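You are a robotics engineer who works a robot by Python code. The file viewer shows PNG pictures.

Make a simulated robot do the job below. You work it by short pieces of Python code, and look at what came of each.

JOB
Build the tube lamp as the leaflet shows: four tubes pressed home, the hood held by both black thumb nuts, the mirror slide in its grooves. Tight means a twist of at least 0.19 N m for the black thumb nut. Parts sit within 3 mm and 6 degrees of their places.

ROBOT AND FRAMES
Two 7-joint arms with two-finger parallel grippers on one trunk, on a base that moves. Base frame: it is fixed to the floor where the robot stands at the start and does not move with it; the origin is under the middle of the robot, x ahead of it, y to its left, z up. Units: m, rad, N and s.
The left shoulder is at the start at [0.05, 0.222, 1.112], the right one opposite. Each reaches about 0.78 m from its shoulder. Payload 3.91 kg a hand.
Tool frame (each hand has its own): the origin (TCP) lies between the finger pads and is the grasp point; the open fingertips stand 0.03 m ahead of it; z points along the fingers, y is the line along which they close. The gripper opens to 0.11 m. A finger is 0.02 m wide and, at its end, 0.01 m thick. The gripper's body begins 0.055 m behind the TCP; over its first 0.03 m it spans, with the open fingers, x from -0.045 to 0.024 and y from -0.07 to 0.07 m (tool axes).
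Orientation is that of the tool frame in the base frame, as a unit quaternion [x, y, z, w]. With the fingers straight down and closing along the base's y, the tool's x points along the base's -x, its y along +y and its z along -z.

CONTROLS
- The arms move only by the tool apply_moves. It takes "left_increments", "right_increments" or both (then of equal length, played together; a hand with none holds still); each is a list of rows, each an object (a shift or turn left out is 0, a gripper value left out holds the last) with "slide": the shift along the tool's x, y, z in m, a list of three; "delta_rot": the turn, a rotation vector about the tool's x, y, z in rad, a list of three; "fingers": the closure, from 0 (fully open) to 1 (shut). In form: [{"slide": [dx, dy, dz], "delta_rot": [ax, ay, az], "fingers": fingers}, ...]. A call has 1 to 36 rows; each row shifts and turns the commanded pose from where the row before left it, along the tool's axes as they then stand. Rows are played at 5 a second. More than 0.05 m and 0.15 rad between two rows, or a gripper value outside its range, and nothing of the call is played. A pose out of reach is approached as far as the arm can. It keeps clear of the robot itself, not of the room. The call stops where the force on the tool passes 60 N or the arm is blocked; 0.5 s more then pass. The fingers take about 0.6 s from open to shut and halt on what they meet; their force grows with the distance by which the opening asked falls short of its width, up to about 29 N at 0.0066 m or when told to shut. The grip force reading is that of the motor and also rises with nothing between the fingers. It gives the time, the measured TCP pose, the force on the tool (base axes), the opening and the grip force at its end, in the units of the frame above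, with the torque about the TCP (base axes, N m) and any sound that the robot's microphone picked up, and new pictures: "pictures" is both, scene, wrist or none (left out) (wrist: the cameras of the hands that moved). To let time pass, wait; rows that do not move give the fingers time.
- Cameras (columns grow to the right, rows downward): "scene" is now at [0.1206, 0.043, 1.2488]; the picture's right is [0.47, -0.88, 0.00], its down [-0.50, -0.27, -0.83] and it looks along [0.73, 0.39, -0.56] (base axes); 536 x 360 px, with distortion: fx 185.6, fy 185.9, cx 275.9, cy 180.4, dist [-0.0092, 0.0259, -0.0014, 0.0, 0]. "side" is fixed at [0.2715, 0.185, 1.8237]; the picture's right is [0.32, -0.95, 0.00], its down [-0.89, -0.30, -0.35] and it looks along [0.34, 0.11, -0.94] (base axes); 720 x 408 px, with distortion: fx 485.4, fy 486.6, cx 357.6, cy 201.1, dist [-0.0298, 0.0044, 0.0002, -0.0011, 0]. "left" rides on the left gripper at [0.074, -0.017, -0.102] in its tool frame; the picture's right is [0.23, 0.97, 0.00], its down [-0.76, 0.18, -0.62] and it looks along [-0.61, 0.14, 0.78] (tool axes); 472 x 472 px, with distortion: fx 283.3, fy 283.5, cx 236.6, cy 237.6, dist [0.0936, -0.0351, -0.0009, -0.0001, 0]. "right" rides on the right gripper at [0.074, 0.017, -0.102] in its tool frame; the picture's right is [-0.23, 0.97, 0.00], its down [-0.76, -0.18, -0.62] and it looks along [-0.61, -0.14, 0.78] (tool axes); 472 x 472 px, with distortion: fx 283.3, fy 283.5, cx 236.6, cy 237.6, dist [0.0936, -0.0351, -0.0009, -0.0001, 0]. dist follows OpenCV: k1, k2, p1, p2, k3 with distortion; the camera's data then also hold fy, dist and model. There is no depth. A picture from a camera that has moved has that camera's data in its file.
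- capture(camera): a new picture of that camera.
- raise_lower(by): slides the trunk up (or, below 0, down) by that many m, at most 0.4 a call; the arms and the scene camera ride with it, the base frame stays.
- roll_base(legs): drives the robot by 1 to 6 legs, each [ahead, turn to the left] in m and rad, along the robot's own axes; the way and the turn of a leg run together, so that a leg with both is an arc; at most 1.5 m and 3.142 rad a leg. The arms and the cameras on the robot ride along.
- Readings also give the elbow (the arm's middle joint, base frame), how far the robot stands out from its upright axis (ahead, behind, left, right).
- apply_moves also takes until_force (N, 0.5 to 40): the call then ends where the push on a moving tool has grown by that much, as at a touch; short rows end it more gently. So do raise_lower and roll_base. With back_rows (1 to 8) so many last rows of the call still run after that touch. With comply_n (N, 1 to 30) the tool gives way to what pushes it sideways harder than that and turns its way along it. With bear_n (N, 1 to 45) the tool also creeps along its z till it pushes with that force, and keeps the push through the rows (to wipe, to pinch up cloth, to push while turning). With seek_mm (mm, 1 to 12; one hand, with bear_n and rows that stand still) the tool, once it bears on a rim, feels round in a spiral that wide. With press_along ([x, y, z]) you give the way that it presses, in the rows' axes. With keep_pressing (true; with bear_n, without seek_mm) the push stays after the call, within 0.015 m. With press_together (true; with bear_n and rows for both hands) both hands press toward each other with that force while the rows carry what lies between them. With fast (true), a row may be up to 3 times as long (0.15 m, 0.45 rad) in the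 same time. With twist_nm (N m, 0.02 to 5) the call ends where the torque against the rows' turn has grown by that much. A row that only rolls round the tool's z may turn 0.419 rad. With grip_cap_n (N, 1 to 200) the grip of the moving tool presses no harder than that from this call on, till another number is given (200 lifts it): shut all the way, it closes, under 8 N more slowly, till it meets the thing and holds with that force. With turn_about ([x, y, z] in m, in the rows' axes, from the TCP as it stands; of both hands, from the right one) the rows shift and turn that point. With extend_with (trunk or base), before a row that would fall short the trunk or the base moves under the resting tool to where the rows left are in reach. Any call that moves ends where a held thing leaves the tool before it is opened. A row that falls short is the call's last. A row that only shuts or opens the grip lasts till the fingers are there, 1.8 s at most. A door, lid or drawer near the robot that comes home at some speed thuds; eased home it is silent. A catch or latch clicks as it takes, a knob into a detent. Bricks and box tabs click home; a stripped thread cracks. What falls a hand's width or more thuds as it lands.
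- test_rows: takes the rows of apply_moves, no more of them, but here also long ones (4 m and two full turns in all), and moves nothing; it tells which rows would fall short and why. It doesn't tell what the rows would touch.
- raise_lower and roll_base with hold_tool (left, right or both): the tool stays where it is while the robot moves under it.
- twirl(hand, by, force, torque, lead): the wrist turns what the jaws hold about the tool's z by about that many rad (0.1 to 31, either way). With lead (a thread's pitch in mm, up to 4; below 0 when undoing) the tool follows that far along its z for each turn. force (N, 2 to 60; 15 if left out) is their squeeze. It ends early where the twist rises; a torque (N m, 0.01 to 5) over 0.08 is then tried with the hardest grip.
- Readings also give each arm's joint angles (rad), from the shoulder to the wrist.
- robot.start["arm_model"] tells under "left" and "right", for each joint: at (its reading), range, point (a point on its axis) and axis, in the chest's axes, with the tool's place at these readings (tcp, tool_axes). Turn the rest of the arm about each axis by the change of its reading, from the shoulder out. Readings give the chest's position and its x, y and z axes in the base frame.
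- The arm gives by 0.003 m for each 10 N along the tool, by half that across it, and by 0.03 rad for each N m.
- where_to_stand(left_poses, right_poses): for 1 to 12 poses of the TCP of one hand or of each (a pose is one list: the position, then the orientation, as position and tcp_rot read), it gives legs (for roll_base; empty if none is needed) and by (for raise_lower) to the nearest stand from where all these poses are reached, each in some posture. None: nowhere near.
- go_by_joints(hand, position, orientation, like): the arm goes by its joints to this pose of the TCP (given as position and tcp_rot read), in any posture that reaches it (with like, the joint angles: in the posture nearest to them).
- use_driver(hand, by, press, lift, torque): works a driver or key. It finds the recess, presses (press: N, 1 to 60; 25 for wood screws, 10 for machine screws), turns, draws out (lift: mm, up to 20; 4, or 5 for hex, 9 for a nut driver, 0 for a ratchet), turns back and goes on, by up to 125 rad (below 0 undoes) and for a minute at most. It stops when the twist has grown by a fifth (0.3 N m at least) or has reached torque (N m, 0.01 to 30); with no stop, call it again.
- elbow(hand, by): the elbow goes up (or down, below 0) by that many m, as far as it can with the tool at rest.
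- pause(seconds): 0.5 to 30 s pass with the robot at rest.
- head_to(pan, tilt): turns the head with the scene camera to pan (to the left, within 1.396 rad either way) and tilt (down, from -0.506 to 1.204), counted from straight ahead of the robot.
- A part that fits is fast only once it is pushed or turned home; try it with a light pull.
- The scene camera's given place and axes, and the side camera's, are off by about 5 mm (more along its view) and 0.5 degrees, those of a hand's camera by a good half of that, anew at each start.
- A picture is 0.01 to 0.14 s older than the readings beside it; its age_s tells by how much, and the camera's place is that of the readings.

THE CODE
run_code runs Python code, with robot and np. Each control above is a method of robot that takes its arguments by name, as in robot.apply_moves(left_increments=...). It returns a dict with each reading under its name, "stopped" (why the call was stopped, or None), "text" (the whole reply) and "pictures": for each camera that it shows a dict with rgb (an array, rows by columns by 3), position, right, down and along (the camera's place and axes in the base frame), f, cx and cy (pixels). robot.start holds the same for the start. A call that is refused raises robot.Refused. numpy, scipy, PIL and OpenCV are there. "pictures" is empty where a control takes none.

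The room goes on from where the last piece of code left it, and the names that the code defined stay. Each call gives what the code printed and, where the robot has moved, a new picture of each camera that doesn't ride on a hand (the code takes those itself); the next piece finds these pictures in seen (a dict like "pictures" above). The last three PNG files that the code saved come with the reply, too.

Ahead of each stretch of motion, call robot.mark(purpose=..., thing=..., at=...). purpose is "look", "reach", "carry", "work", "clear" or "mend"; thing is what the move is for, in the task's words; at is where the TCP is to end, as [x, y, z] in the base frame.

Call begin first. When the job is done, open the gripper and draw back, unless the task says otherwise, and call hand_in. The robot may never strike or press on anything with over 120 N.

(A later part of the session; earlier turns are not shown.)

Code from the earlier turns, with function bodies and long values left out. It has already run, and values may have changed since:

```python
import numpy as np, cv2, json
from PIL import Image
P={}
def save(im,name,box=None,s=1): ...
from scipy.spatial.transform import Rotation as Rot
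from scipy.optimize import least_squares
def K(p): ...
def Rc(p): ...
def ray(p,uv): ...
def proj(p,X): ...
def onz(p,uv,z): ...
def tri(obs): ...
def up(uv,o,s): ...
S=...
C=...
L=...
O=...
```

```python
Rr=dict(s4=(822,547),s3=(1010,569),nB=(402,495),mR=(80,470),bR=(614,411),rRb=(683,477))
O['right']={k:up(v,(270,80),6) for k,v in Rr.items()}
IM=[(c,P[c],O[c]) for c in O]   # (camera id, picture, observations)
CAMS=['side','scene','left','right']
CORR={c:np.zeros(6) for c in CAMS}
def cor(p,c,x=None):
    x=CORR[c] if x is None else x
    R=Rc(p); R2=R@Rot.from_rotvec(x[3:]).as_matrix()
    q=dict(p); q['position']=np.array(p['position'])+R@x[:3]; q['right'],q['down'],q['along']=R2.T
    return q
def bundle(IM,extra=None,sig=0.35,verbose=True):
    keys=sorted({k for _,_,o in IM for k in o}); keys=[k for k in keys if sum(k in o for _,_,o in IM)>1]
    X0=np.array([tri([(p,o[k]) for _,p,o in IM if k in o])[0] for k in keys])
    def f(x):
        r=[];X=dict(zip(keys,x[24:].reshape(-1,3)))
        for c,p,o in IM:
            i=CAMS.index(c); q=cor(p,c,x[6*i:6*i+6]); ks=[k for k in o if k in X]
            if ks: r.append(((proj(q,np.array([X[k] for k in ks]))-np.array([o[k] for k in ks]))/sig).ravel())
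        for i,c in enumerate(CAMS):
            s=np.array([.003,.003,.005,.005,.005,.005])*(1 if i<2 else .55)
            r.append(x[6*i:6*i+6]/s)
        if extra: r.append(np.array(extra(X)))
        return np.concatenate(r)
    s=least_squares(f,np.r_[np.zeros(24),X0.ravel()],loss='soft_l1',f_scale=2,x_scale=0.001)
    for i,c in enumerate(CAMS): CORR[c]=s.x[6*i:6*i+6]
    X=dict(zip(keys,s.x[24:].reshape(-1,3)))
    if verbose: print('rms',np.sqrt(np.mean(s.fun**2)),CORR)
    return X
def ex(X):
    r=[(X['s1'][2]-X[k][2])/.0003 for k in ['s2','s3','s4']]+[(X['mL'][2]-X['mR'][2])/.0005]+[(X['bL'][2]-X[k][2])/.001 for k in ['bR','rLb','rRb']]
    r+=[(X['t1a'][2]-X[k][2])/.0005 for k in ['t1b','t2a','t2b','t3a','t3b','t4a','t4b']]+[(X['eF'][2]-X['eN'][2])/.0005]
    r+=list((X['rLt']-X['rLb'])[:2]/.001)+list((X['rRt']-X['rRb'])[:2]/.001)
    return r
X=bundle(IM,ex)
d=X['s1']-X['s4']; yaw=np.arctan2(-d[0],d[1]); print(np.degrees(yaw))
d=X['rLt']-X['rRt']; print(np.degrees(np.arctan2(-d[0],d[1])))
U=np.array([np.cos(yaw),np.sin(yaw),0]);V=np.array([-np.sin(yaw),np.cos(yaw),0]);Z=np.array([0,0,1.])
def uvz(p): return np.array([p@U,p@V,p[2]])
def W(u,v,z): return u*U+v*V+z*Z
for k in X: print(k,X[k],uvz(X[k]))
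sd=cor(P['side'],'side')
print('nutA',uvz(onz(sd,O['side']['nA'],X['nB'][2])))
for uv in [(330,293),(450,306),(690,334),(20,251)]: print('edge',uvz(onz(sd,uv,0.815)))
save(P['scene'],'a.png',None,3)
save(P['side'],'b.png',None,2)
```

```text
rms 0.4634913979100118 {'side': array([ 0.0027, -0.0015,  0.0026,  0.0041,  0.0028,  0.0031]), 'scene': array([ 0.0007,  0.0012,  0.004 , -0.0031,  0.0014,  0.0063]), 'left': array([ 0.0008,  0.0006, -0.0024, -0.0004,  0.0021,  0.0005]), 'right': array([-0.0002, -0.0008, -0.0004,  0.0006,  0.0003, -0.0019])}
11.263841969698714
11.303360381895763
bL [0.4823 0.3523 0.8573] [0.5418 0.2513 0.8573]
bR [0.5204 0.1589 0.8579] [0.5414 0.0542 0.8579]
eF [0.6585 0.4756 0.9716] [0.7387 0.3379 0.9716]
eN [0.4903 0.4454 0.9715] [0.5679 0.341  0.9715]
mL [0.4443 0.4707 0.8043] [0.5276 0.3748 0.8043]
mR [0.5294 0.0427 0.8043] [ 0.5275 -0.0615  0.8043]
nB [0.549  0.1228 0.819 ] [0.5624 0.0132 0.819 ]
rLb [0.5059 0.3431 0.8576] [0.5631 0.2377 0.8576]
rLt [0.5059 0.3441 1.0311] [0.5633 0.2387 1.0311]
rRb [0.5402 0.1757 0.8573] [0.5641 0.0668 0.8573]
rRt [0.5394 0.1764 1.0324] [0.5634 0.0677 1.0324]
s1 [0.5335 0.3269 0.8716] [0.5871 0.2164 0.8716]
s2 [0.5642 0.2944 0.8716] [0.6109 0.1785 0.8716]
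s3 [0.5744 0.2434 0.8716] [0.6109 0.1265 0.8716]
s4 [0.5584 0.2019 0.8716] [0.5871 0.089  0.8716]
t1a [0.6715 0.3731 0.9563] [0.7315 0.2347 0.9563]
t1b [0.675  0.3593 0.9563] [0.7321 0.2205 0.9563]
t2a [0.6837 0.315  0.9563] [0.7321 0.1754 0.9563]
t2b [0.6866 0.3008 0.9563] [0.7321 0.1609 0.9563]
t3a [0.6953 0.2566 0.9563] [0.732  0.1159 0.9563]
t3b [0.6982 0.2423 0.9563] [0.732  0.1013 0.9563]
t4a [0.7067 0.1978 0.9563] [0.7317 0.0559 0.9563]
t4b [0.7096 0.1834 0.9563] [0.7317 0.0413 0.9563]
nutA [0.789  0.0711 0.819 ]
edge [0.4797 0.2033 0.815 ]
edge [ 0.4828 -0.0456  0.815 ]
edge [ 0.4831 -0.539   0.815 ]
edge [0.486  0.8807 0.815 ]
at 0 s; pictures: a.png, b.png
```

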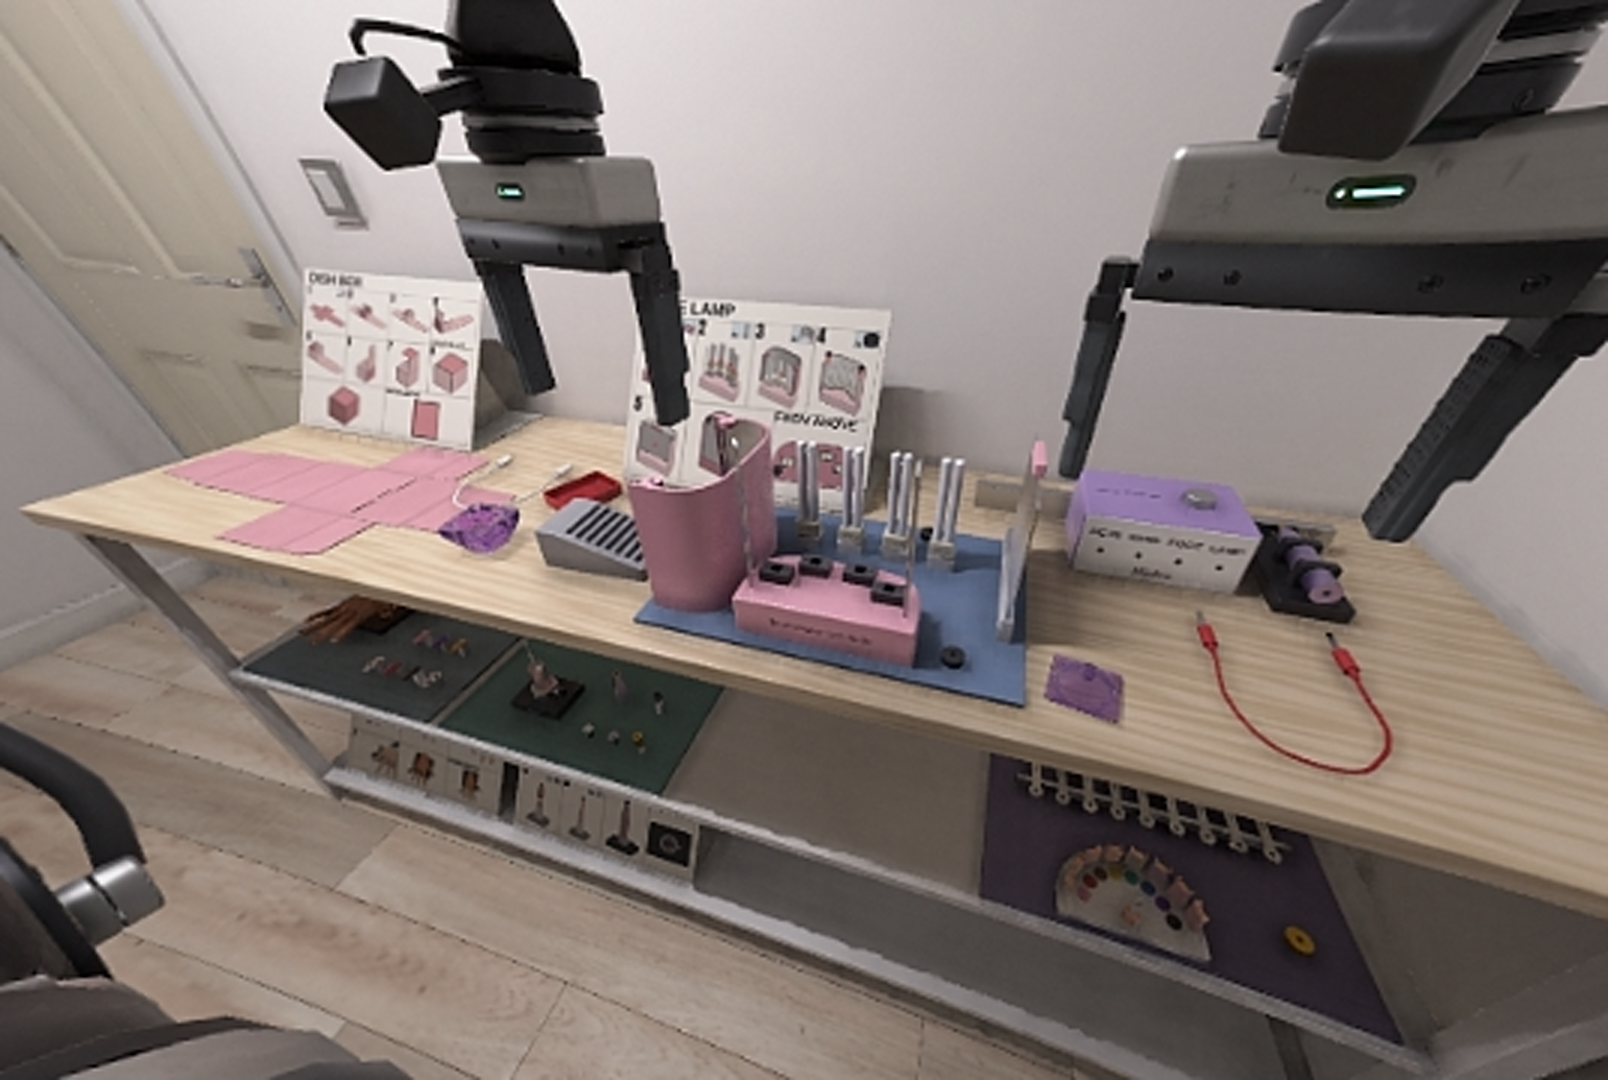

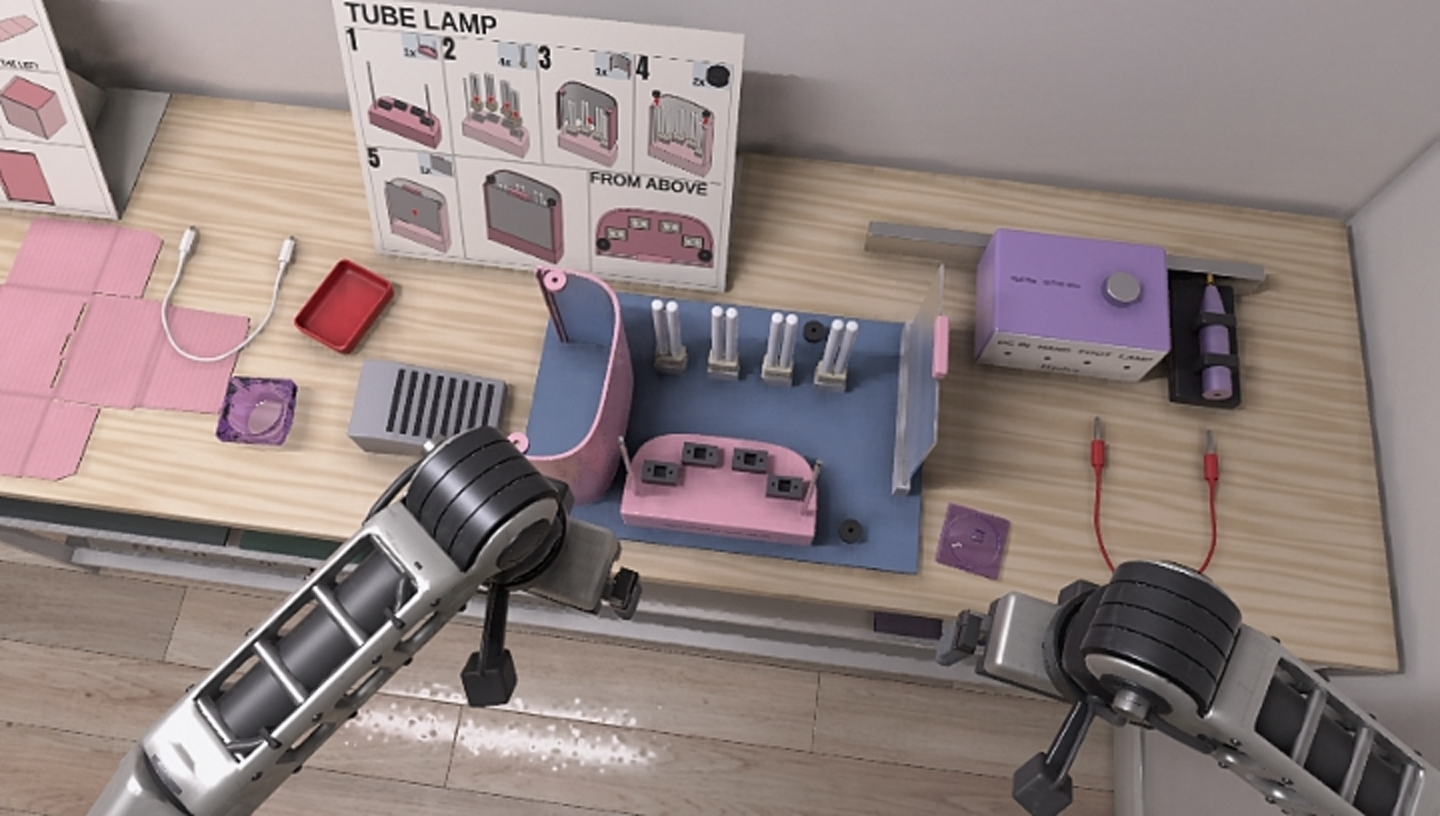

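```python
AM=robot.start['arm_model']
def Rdown(a):  # fingers down, turned by a about world z from default
    return Rot.from_rotvec([0,0,a])*Rot.from_quat([0,1,0,0])
def fk(h,q):
    m=AM[h]; R=np.eye(3); t=np.zeros(3)
    for i in range(7):
        a=np.array(m['axis'][i]);a/=np.linalg.norm(a); p=np.array(m['point'][i]); Ri=Rot.from_rotvec(a*(q[i]-m['at'][i])).as_matrix()
        t=t+R@(p-Ri@p); R=R@Ri
    return R@np.array(m['tcp'])+t, R@np.array(m['tool_axes']).T
def ik(h,p,R,q0=None):
    m=AM[h]; lo,hi=np.array(m['range']).T; q0=np.array(m['at']) if q0 is None else np.array(q0)
    def f(q):
        pp,RR=fk(h,q); return np.r_[(pp-p)*10,Rot.from_matrix(RR@R.T).as_rotvec()*2,(q-q0)*.01]
    s=least_squares(f,np.clip(q0,lo+.051,hi-.051),bounds=(lo+.05,hi-.05)); return s.x,np.linalg.norm(s.fun[:6])
hp=np.pi/2
LP=[(.732,.228,.95,hp),(.732,.168,.95,hp),(.732,.049,.95,hp),(.732,.228,.95,-hp),(.732,.049,.95,-hp),(.587,.216,1.0,hp),(.587,.216,1.0,-hp),(.653,.275,.96,0),(.63,.153,1.21,hp)]
RP=[(.732,.049,.95,-hp),(.732,.108,.95,-hp),(.732,.228,.95,-hp),(.789,.071,.838,0),(.562,.013,.838,0),(.563,.238,1.06,0),(.563,.068,1.06,0),(.69,-.045,.99,0),(.545,.153,1.21,-hp),(.545,.153,1.21,hp)]
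def pose(t): return list(W(*t[:3]))+list(Rdown(yaw+t[3]).as_quat())
print(robot.where_to_stand(left_poses=[pose(t) for t in LP],right_poses=[pose(t) for t in RP])['text'])
print(robot.where_to_stand(left_poses=[pose(LP[i]) for i in (0,1,5,7,8)],right_poses=[pose(RP[i]) for i in (0,1,3,4,5,6,7,8)])['text'])
for bu,bv,hd in [(.17,.15,yaw),(.2,.15,yaw)]:
    print(bu,bv)
    c=W(bu,bv,1.112); Rb=Rot.from_rotvec([0,0,hd]).as_matrix()
    for h,PP in (('left',LP),('right',RP)):
        for t in PP:
            q,e=ik(h,Rb.T@(W(*t[:3])-c),Rb.T@Rdown(yaw+t[3]).as_matrix()); print(h,np.round(t,2),np.round(q,2),round(e,3))
```

```text
legs: None
by: None
legs: None
by: None
0.17 0.15
left [0.73 0.23 0.95 1.57] [-1.1   2.52  1.04  1.66  1.91 -0.99  2.47] 1.007
left [0.73 0.17 0.95 1.57] [-1.1   2.52  1.07  1.74  1.88 -0.9   2.56] 1.357
left [0.73 0.05 0.95 1.57] [-1.1   2.52  1.11  1.86  1.84 -0.73  2.71] 2.142
left [ 0.73  0.23  0.95 -1.57] [-1.1   2.52  1.04  1.66  1.91 -0.99 -0.67] 1.007
left [ 0.73  0.05  0.95 -1.57] [-1.1   2.52  1.11  1.86  1.84 -0.73 -0.43] 2.142
left [0.59 0.22 1.   1.57] [-1.1   2.52  1.28  1.92  1.91 -1.3   2.79] 0.417
left [ 0.59  0.22  1.   -1.57] [-1.1   2.52  1.28  1.92  1.91 -1.3  -0.35] 0.417
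left [0.65 0.28 0.96 0.  ] [-1.1   2.52  1.08  1.73  1.91 -1.21  0.97] 0.344
left [0.63 0.15 1.21 1.57] [-0.94  2.52  1.57  1.67  2.11 -1.46  2.7 ] 1.189
right [ 0.73  0.05  0.95 -1.57] [ 1.58  0.28 -1.49  1.05 -1.6   1.65 -0.8 ] 0.0
right [ 0.73  0.11  0.95 -1.57] [ 1.6   0.11 -1.5   0.91 -1.59  1.64 -0.77] 0.0
right [ 0.73  0.23  0.95 -1.57] [ 1.63 -0.35 -1.57  0.36 -1.54  1.59 -0.86] 0.079
right [0.79 0.07 0.84 0.  ] [ 1.42 -0.17 -1.57  0.14 -1.62  1.42 -2.82] 0.042
right [0.56 0.01 0.84 0.  ] [ 1.36  0.71 -1.6   1.95 -1.79  1.47 -1.89] 0.0
right [0.56 0.24 1.06 0.  ] [ 1.78 -0.05 -1.36  1.35 -1.4   1.81 -1.7 ] 0.0
right [0.56 0.07 1.06 0.  ] [ 1.72  0.49 -1.29  1.8  -1.35  1.88 -1.78] 0.0
right [ 0.69 -0.04  0.99  0.  ] [ 1.62  0.62 -1.43  1.39 -1.56  1.75 -2.37] 0.0
right [ 0.55  0.15  1.21 -1.57] [ 2.19  0.16 -1.42  1.31 -1.01  1.93 -0.26] 0.0
right [0.55 0.15 1.21 1.57] [ 2.    0.19 -1.14  1.55 -1.17  1.96 -2.95] 0.596
0.2 0.15
left [0.73 0.23 0.95 1.57] [-1.1   2.52  1.05  1.72  1.9  -1.03  2.52] 0.858
left [0.73 0.17 0.95 1.57] [-1.1   2.52  1.09  1.79  1.87 -0.94  2.61] 1.22
left [0.73 0.05 0.95 1.57] [-1.1   2.52  1.13  1.91  1.83 -0.75  2.75] 2.023
left [ 0.73  0.23  0.95 -1.57] [-1.1   2.52  1.05  1.72  1.9  -1.03 -0.62] 0.858
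left [ 0.73  0.05  0.95 -1.57] [-1.1   2.52  1.13  1.91  1.83 -0.75 -0.39] 2.024
left [0.59 0.22 1.   1.57] [-1.1   2.52  1.31  2.    1.92 -1.33  2.87] 0.336
left [ 0.59  0.22  1.   -1.57] [-1.1   2.52  1.31  2.    1.92 -1.33 -0.27] 0.337
left [0.65 0.28 0.96 0.  ] [-1.1   2.52  1.1   1.8   1.9  -1.25  1.04] 0.216
left [0.63 0.15 1.21 1.57] [-0.91  2.52  1.57  1.72  2.16 -1.48  2.75] 1.095
right [ 0.73  0.05  0.95 -1.57] [ 1.57  0.37 -1.47  1.25 -1.6   1.66 -0.69] 0.0
right [ 0.73  0.11  0.95 -1.57] [ 1.58  0.2  -1.49  1.13 -1.6   1.65 -0.63] 0.0
right [ 0.73  0.23  0.95 -1.57] [ 1.61 -0.24 -1.53  0.64 -1.57  1.62 -0.69] 0.0
right [0.79 0.07 0.84 0.  ] [ 1.42  0.09 -1.58  0.7  -1.65  1.44 -2.52] 0.0
right [0.56 0.01 0.84 0.  ] [ 1.34  0.75 -1.61  2.07 -1.81  1.48 -1.81] 0.0
right [0.56 0.24 1.06 0.  ] [ 1.79 -0.04 -1.35  1.47 -1.37  1.8  -1.59] 0.0
right [0.56 0.07 1.06 0.  ] [ 1.72  0.51 -1.27  1.92 -1.31  1.88 -1.68] 0.0
right [ 0.69 -0.04  0.99  0.  ] [ 1.61  0.69 -1.41  1.55 -1.54  1.76 -2.28] 0.0
right [ 0.55  0.15  1.21 -1.57] [ 2.25  0.19 -1.44  1.42 -0.92  1.89 -0.19] 0.0
right [0.55 0.15 1.21 1.57] [ 2.03  0.19 -1.14  1.59 -1.1   1.96 -2.95] 0.438
at 0 s; pictures: scene, side
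```

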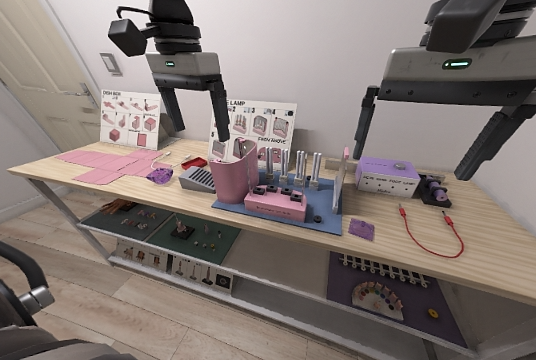

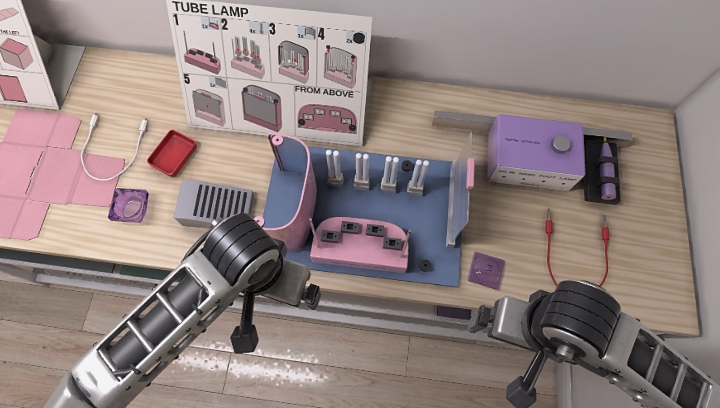

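```python
def endof(legs,st=(0,0.0024,0.001)):
    x,y,h=st
    for a,t in legs:
        if abs(t)<1e-6: x+=a*np.cos(h);y+=a*np.sin(h)
        else: x+=a/t*(np.sin(h+t)-np.sin(h)); y-=a/t*(np.cos(h+t)-np.cos(h))
        h+=t
    return uvz(np.array([x,y,0]))[:2],round(h-yaw,3)
def wts(l,r):
    kw={}
    if l: kw['left_poses']=[pose(t) for t in l]
    if r: kw['right_poses']=[pose(t) for t in r]
    a=robot.where_to_stand(**kw); print(a['legs'],a['by'],endof(a['legs']) if a['legs'] is not None else None)
for t in RP: print(t,end=' '); wts([], [t])
for t in LP: print(t,end=' '); wts([t], [])
wts([],[RP[i] for i in (0,1,3,4,5,6,7,8)])
wts([],[RP[i] for i in (0,1,2,4,5,6,7,8)])
wts([LP[i] for i in (0,1,5,7,8)],[RP[i] for i in (0,1,4,5,6,7,8)])
```

```text
(0.732, 0.049, 0.95, -1.5707963267948966) [[0.0, 0.785], [0.2121, 0.0], [0.0, -0.262]] 0.0 (array([0.1768, 0.1203]), np.float64(0.327))
(0.732, 0.108, 0.95, -1.5707963267948966) [[0.0, 0.785], [0.2121, 0.0], [0.0, -0.262]] 0.0 (array([0.1768, 0.1203]), np.float64(0.327))
(0.732, 0.228, 0.95, -1.5707963267948966) [[0.0, 0.983], [0.2704, 0.0], [0.0, -0.459]] 0.0 (array([0.1913, 0.1939]), np.float64(0.328))
(0.789, 0.071, 0.838, 0) [[0.0, 0.464], [0.1677, 0.0], [0.0, 0.583]] 0.0 (array([0.1622, 0.0468]), np.float64(0.851))
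(0.562, 0.013, 0.838, 0) [[0.0, 0.464], [0.1677, 0.0], [0.0, -0.464]] 0.0 (array([0.1622, 0.0468]), np.float64(-0.196))
(0.563, 0.238, 1.06, 0) [[0.0, 0.983], [0.2704, 0.0], [0.0, -0.983]] 0.1 (array([0.1913, 0.1939]), np.float64(-0.196))
(0.563, 0.068, 1.06, 0) [[0.0, 0.785], [0.2121, 0.0], [0.0, -0.785]] 0.0 (array([0.1768, 0.1203]), np.float64(-0.196))
(0.69, -0.045, 0.99, 0) [[0.0, 0.785], [0.2121, 0.0], [0.0, -0.524]] 0.0 (array([0.1768, 0.1203]), np.float64(0.065))
(0.545, 0.153, 1.21, -1.5707963267948966) [[0.0, 0.983], [0.2704, 0.0], [0.0, -0.983]] 0.1 (array([0.1913, 0.1939]), np.float64(-0.196))
(0.545, 0.153, 1.21, 1.5707963267948966) [[0.0, 0.983], [0.2704, 0.0], [0.0, -0.983]] 0.1 (array([0.1913, 0.1939]), np.float64(-0.196))
(0.732, 0.228, 0.95, 1.5707963267948966) [[0.15, 0.0], [0.0, -0.262]] 0.0 (array([ 0.1476, -0.0268]), np.float64(-0.458))
(0.732, 0.168, 0.95, 1.5707963267948966) [[0.15, 0.0], [0.0, -0.262]] 0.0 (array([ 0.1476, -0.0268]), np.float64(-0.458))
(0.732, 0.049, 0.95, 1.5707963267948966) [[0.15, 0.0], [0.0, -0.262]] 0.0 (array([ 0.1476, -0.0268]), np.float64(-0.458))
(0.732, 0.228, 0.95, -1.5707963267948966) [[0.15, 0.0], [0.0, -0.262]] 0.0 (array([ 0.1476, -0.0268]), np.float64(-0.458))
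(0.732, 0.049, 0.95, -1.5707963267948966) [[0.15, 0.0], [0.0, -0.262]] 0.0 (array([ 0.1476, -0.0268]), np.float64(-0.458))
(0.587, 0.216, 1.0, 1.5707963267948966) [[0.075, 0.0]] 0.0 (array([ 0.074 , -0.0122]), np.float64(-0.196))
(0.587, 0.216, 1.0, -1.5707963267948966) [[0.075, 0.0]] 0.0 (array([ 0.074 , -0.0122]), np.float64(-0.196))
(0.653, 0.275, 0.96, 0) [[0.15, 0.0]] 0.0 (array([ 0.1476, -0.0268]), np.float64(-0.196))
(0.63, 0.153, 1.21, 1.5707963267948966) [[0.15, 0.0]] 0.1 (array([ 0.1476, -0.0268]), np.float64(-0.196))
[[0.0, 0.983], [0.2704, 0.0], [0.0, -0.459]] 0.0 (array([0.1913, 0.1939]), np.float64(0.328))
[[0.0, 0.983], [0.2704, 0.0], [0.0, -0.459]] 0.0 (array([0.1913, 0.1939]), np.float64(0.328))
None None None
at 0 s; pictures: scene, side
```

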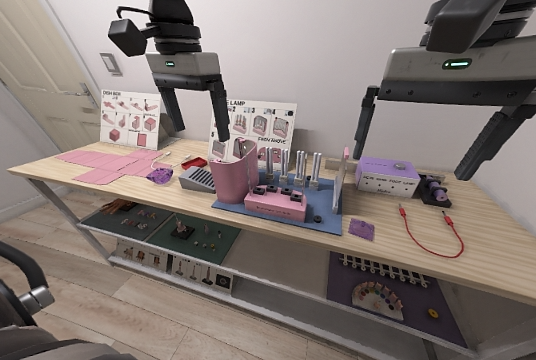

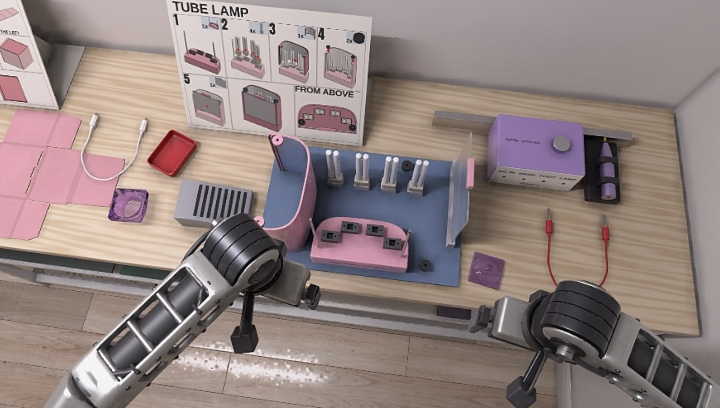

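```python
robot.mark(purpose='reach',thing='tube',at=list(W(.732,.228,.95)))
r=robot.roll_base(legs=[[0,0.83],[0.2,0]])
print(r['text'])
```

```text
clock: 4.0
left_position: [0.1236, 0.6455, 1.1445]
left_tcp_rot: [-0.407, 0.913, 0.0, -0.001]
left_contact_force: [1.0, -0.5, -0.4]
left_moment: [0.02, -0.01, 0.02]
left_width: 0.11
left_finger_force: 0.1
left_joint angles: [-0.208, 2.192, 0.548, 1.768, 2.225, -1.693, 0.48]
left_elbow: [-0.1384, 0.5297, 1.2898]
right_position: [0.4075, 0.4442, 1.1451]
right_tcp_rot: [-0.407, 0.913, 0.0, 0.0]
right_contact_force: [0.3, -0.4, -1.2]
right_moment: [0.02, -0.02, 0.01]
right_width: 0.11
right_finger_force: 0.2
right_joint angles: [1.899, 0.176, -1.244, 1.415, -1.285, 1.984, -1.789]
right_elbow: [0.545, 0.2207, 1.2119]
trunk travel left (down, up): [-0.354, 0.128]
robot x, y, heading: [0.1325, 0.146, 0.84]
stands out: [0.449, 0.293, 0.532, 0.323]
chest position: [0.1344, 0.147, 1.1115]
chest axes: [[0.6696, 0.7427, -0.0003], [-0.7427, 0.6696, 0.0], [0.0002, 0.0002, 1.0]]
head pan, tilt: [0.489, 0.599]
at 4 s; pictures: scene, side
```

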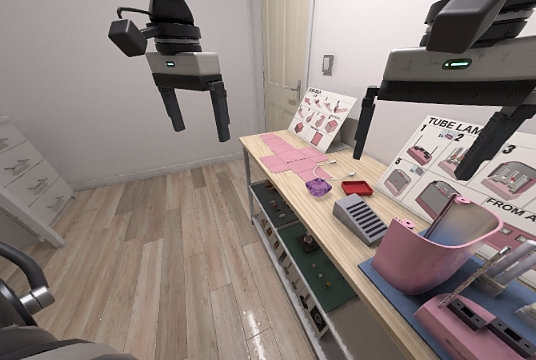

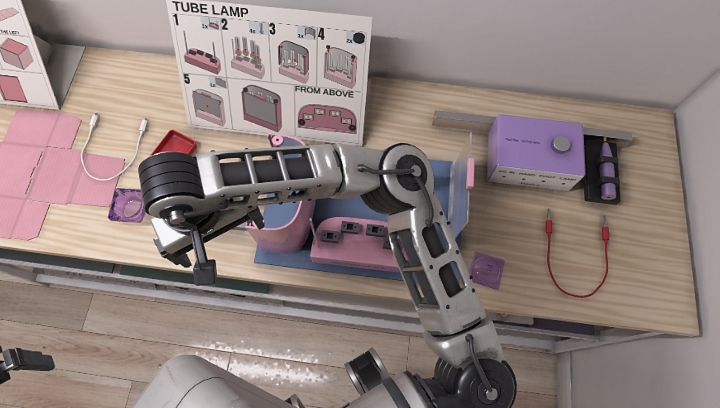

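```python
def cap(c): return robot.capture(camera=c)['pictures'][c]
P1={c:cap(c) for c in CAMS}
sd=cor(P1['side'],'side')
for z in (0,.15,.25): print(z,[uvz(onz(sd,uv,z)) for uv in [(347,360),(373,348),(385,380)]])
save(P1['side'],'a.png',(130,130,530,408),4)
save(P1['right'],'b.png',(0,0,472,340),3)
save(P1['scene'],'c.png',(350,100,536,360),5)
```

```text
0 [array([0.3911, 0.1717, 0.    ]), array([0.4433, 0.0838, 0.    ]), array([0.3401, 0.0296, 0.    ])]
0.15 [array([0.384 , 0.1679, 0.15  ]), array([0.432 , 0.0872, 0.15  ]), array([0.3373, 0.0375, 0.15  ])]
0.25 [array([0.3792, 0.1654, 0.25  ]), array([0.4244, 0.0896, 0.25  ]), array([0.3353, 0.0428, 0.25  ])]
at 4 s; pictures: a.png, b.png, c.png
```

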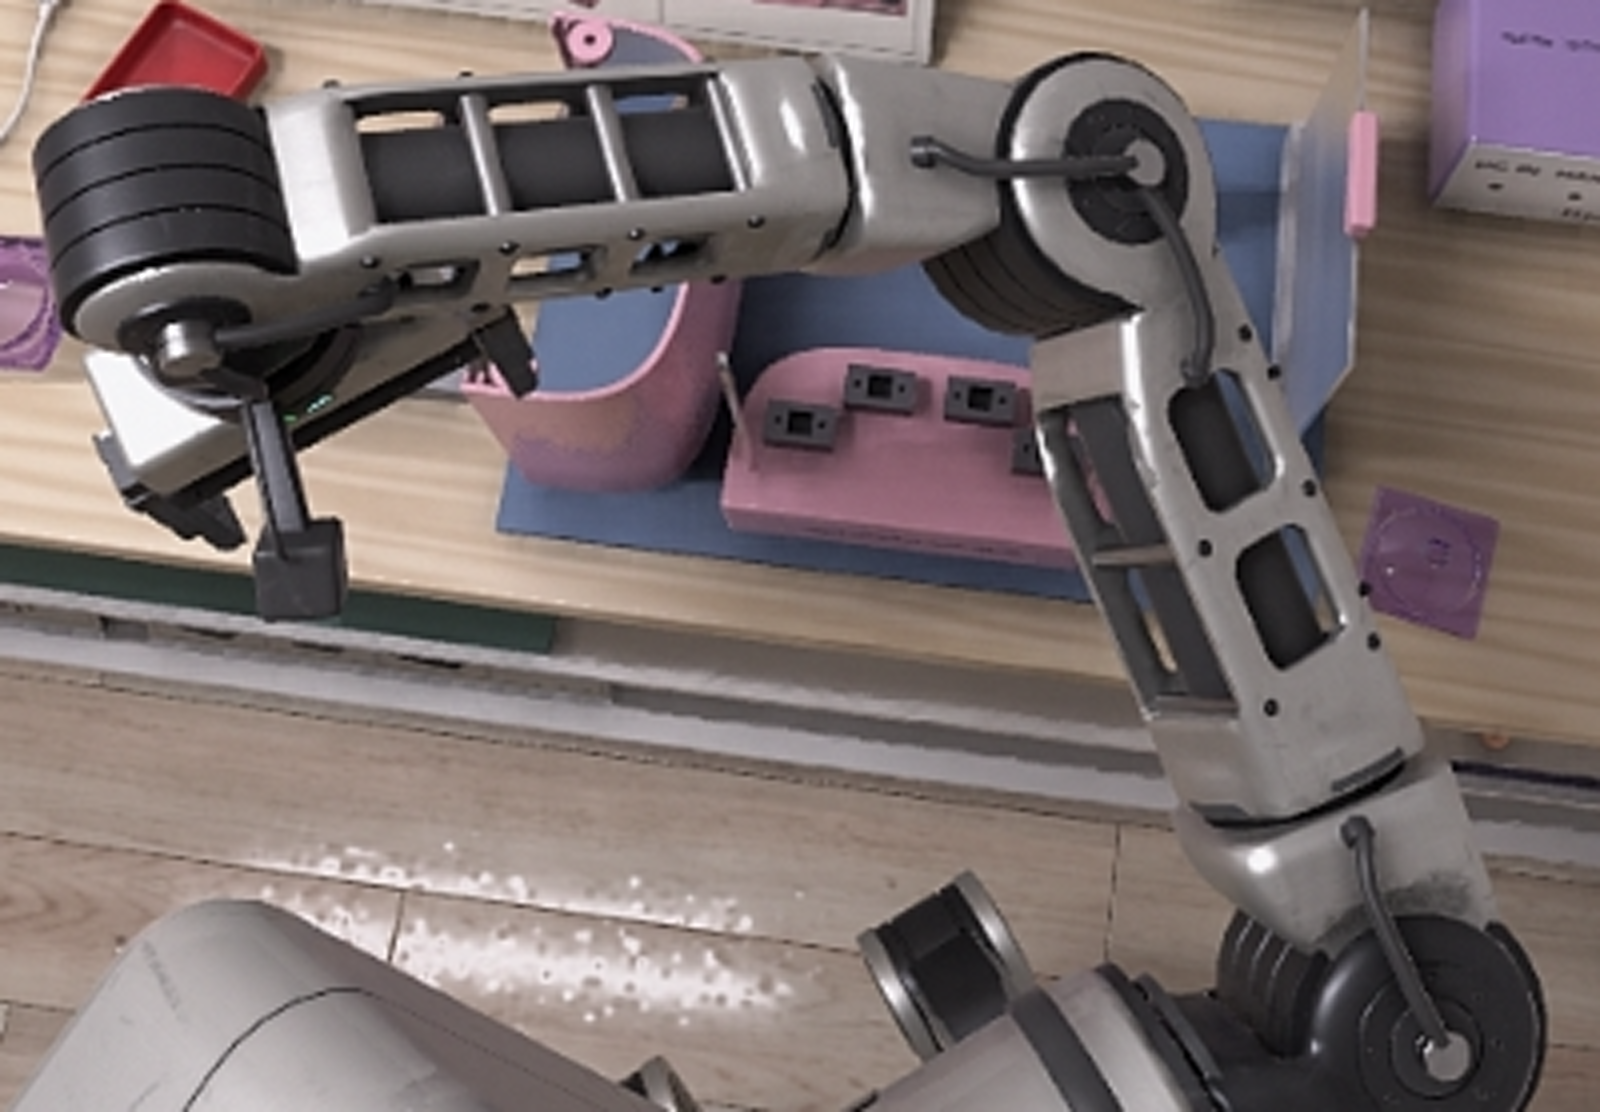

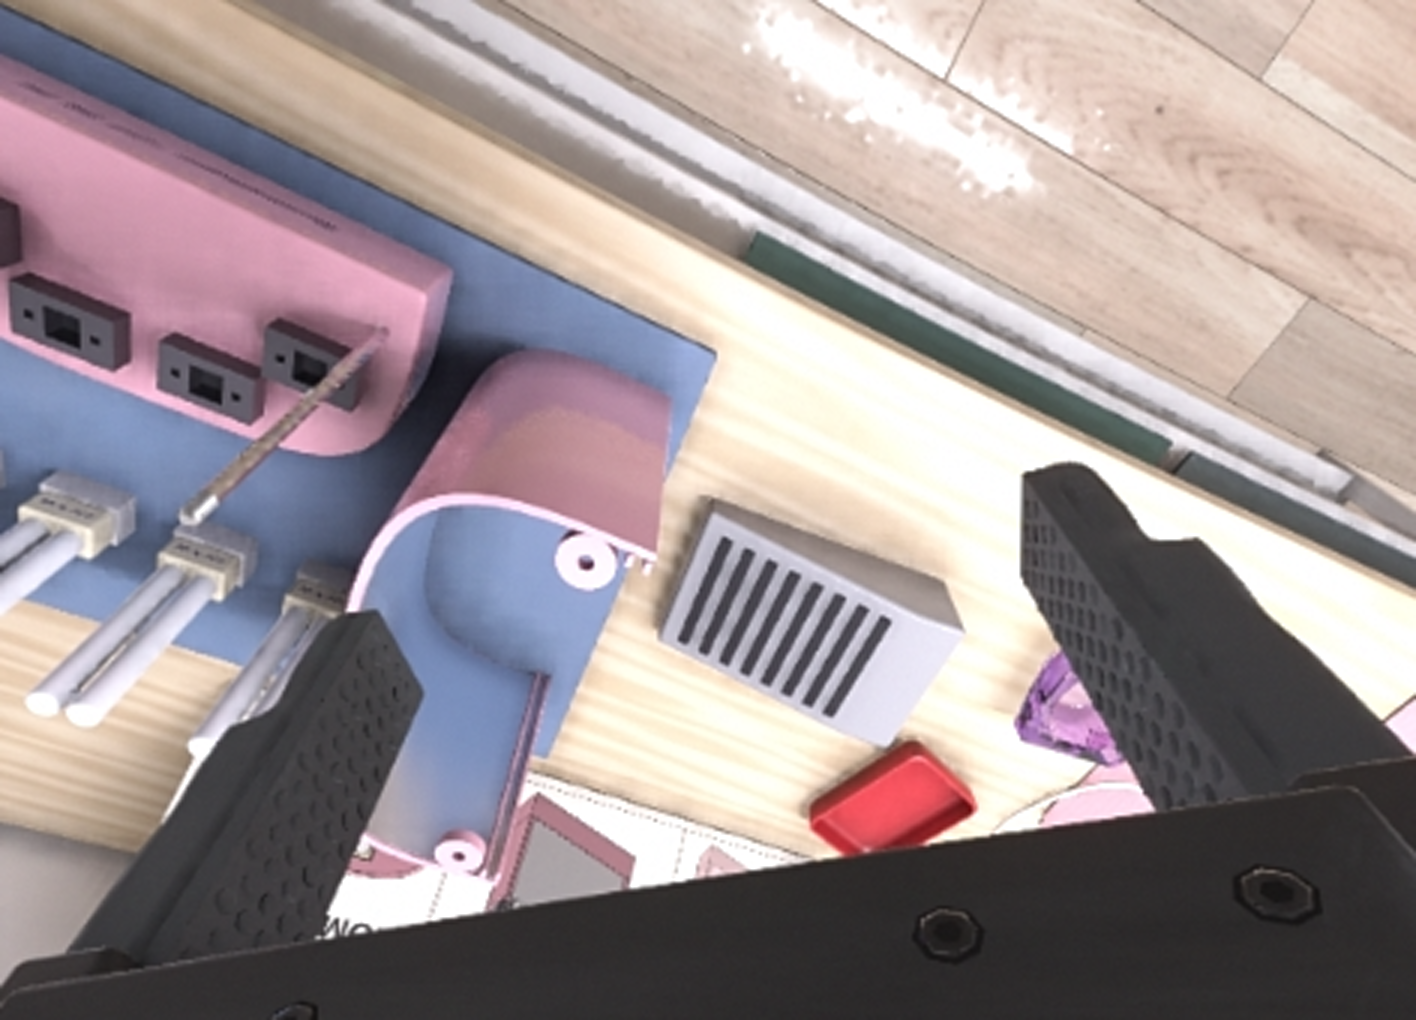

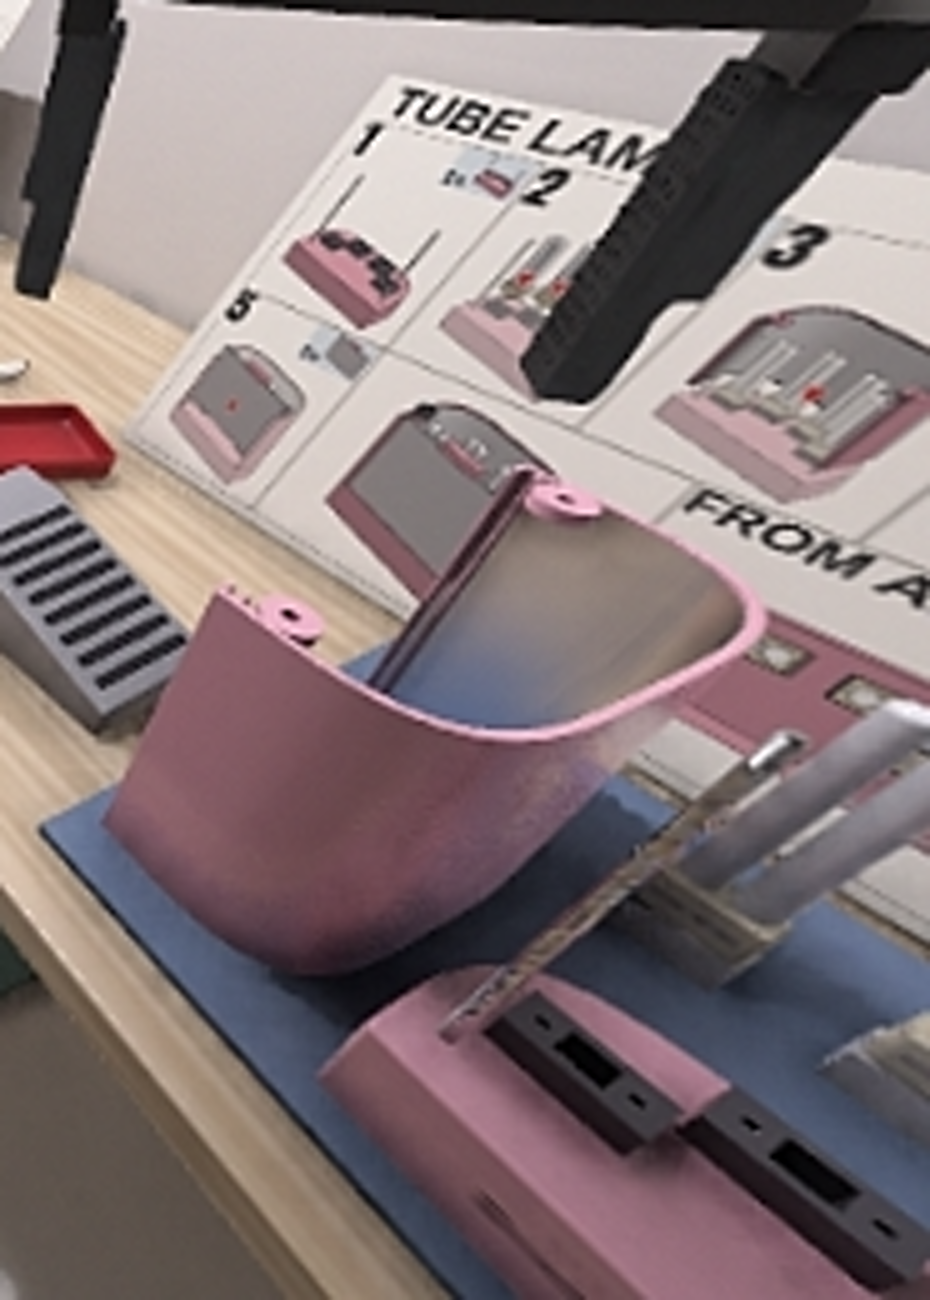

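```python
r=robot.roll_base(legs=[[0.045,-0.52]])
print(r['text'])
P2={c:cap(c) for c in CAMS}
save(P2['right'],'a.png',(0,0,472,340),3)
save(P2['left'],'b.png',(0,0,472,340),2)
save(P2['scene'],'c.png',(236,80,536,360),5)
```

```text
clock: 6.2
left_position: [0.4091, 0.6096, 1.1437]
left_tcp_rot: [-0.158, 0.987, 0.0, 0.0]
left_contact_force: [1.2, 0.8, 0.0]
left_moment: [-0.02, 0.01, 0.0]
left_width: 0.11
left_finger_force: 0.0
left_joint angles: [-0.208, 2.192, 0.55, 1.77, 2.227, -1.693, 0.48]
left_elbow: [0.1245, 0.6392, 1.2886]
right_position: [0.5544, 0.2933, 1.1455]
right_tcp_rot: [-0.158, 0.987, 0.001, 0.0]
right_contact_force: [-0.6, 0.0, -0.2]
right_moment: [0.02, 0.0, 0.0]
right_width: 0.11
right_finger_force: 0.0
right_joint angles: [1.899, 0.176, -1.244, 1.414, -1.285, 1.984, -1.789]
right_elbow: [0.5617, 0.0305, 1.216]
trunk travel left (down, up): [-0.354, 0.128]
robot x, y, heading: [0.1702, 0.1719, 0.321]
stands out: [0.449, 0.293, 0.532, 0.322]
chest position: [0.1701, 0.1722, 1.1122]
chest axes: [[0.9498, 0.3128, 0.0001], [-0.3128, 0.9498, -0.0001], [-0.0001, 0.0001, 1.0]]
head pan, tilt: [0.489, 0.599]
at 6 s; pictures: scene, side, a.png, b.png, c.png
```

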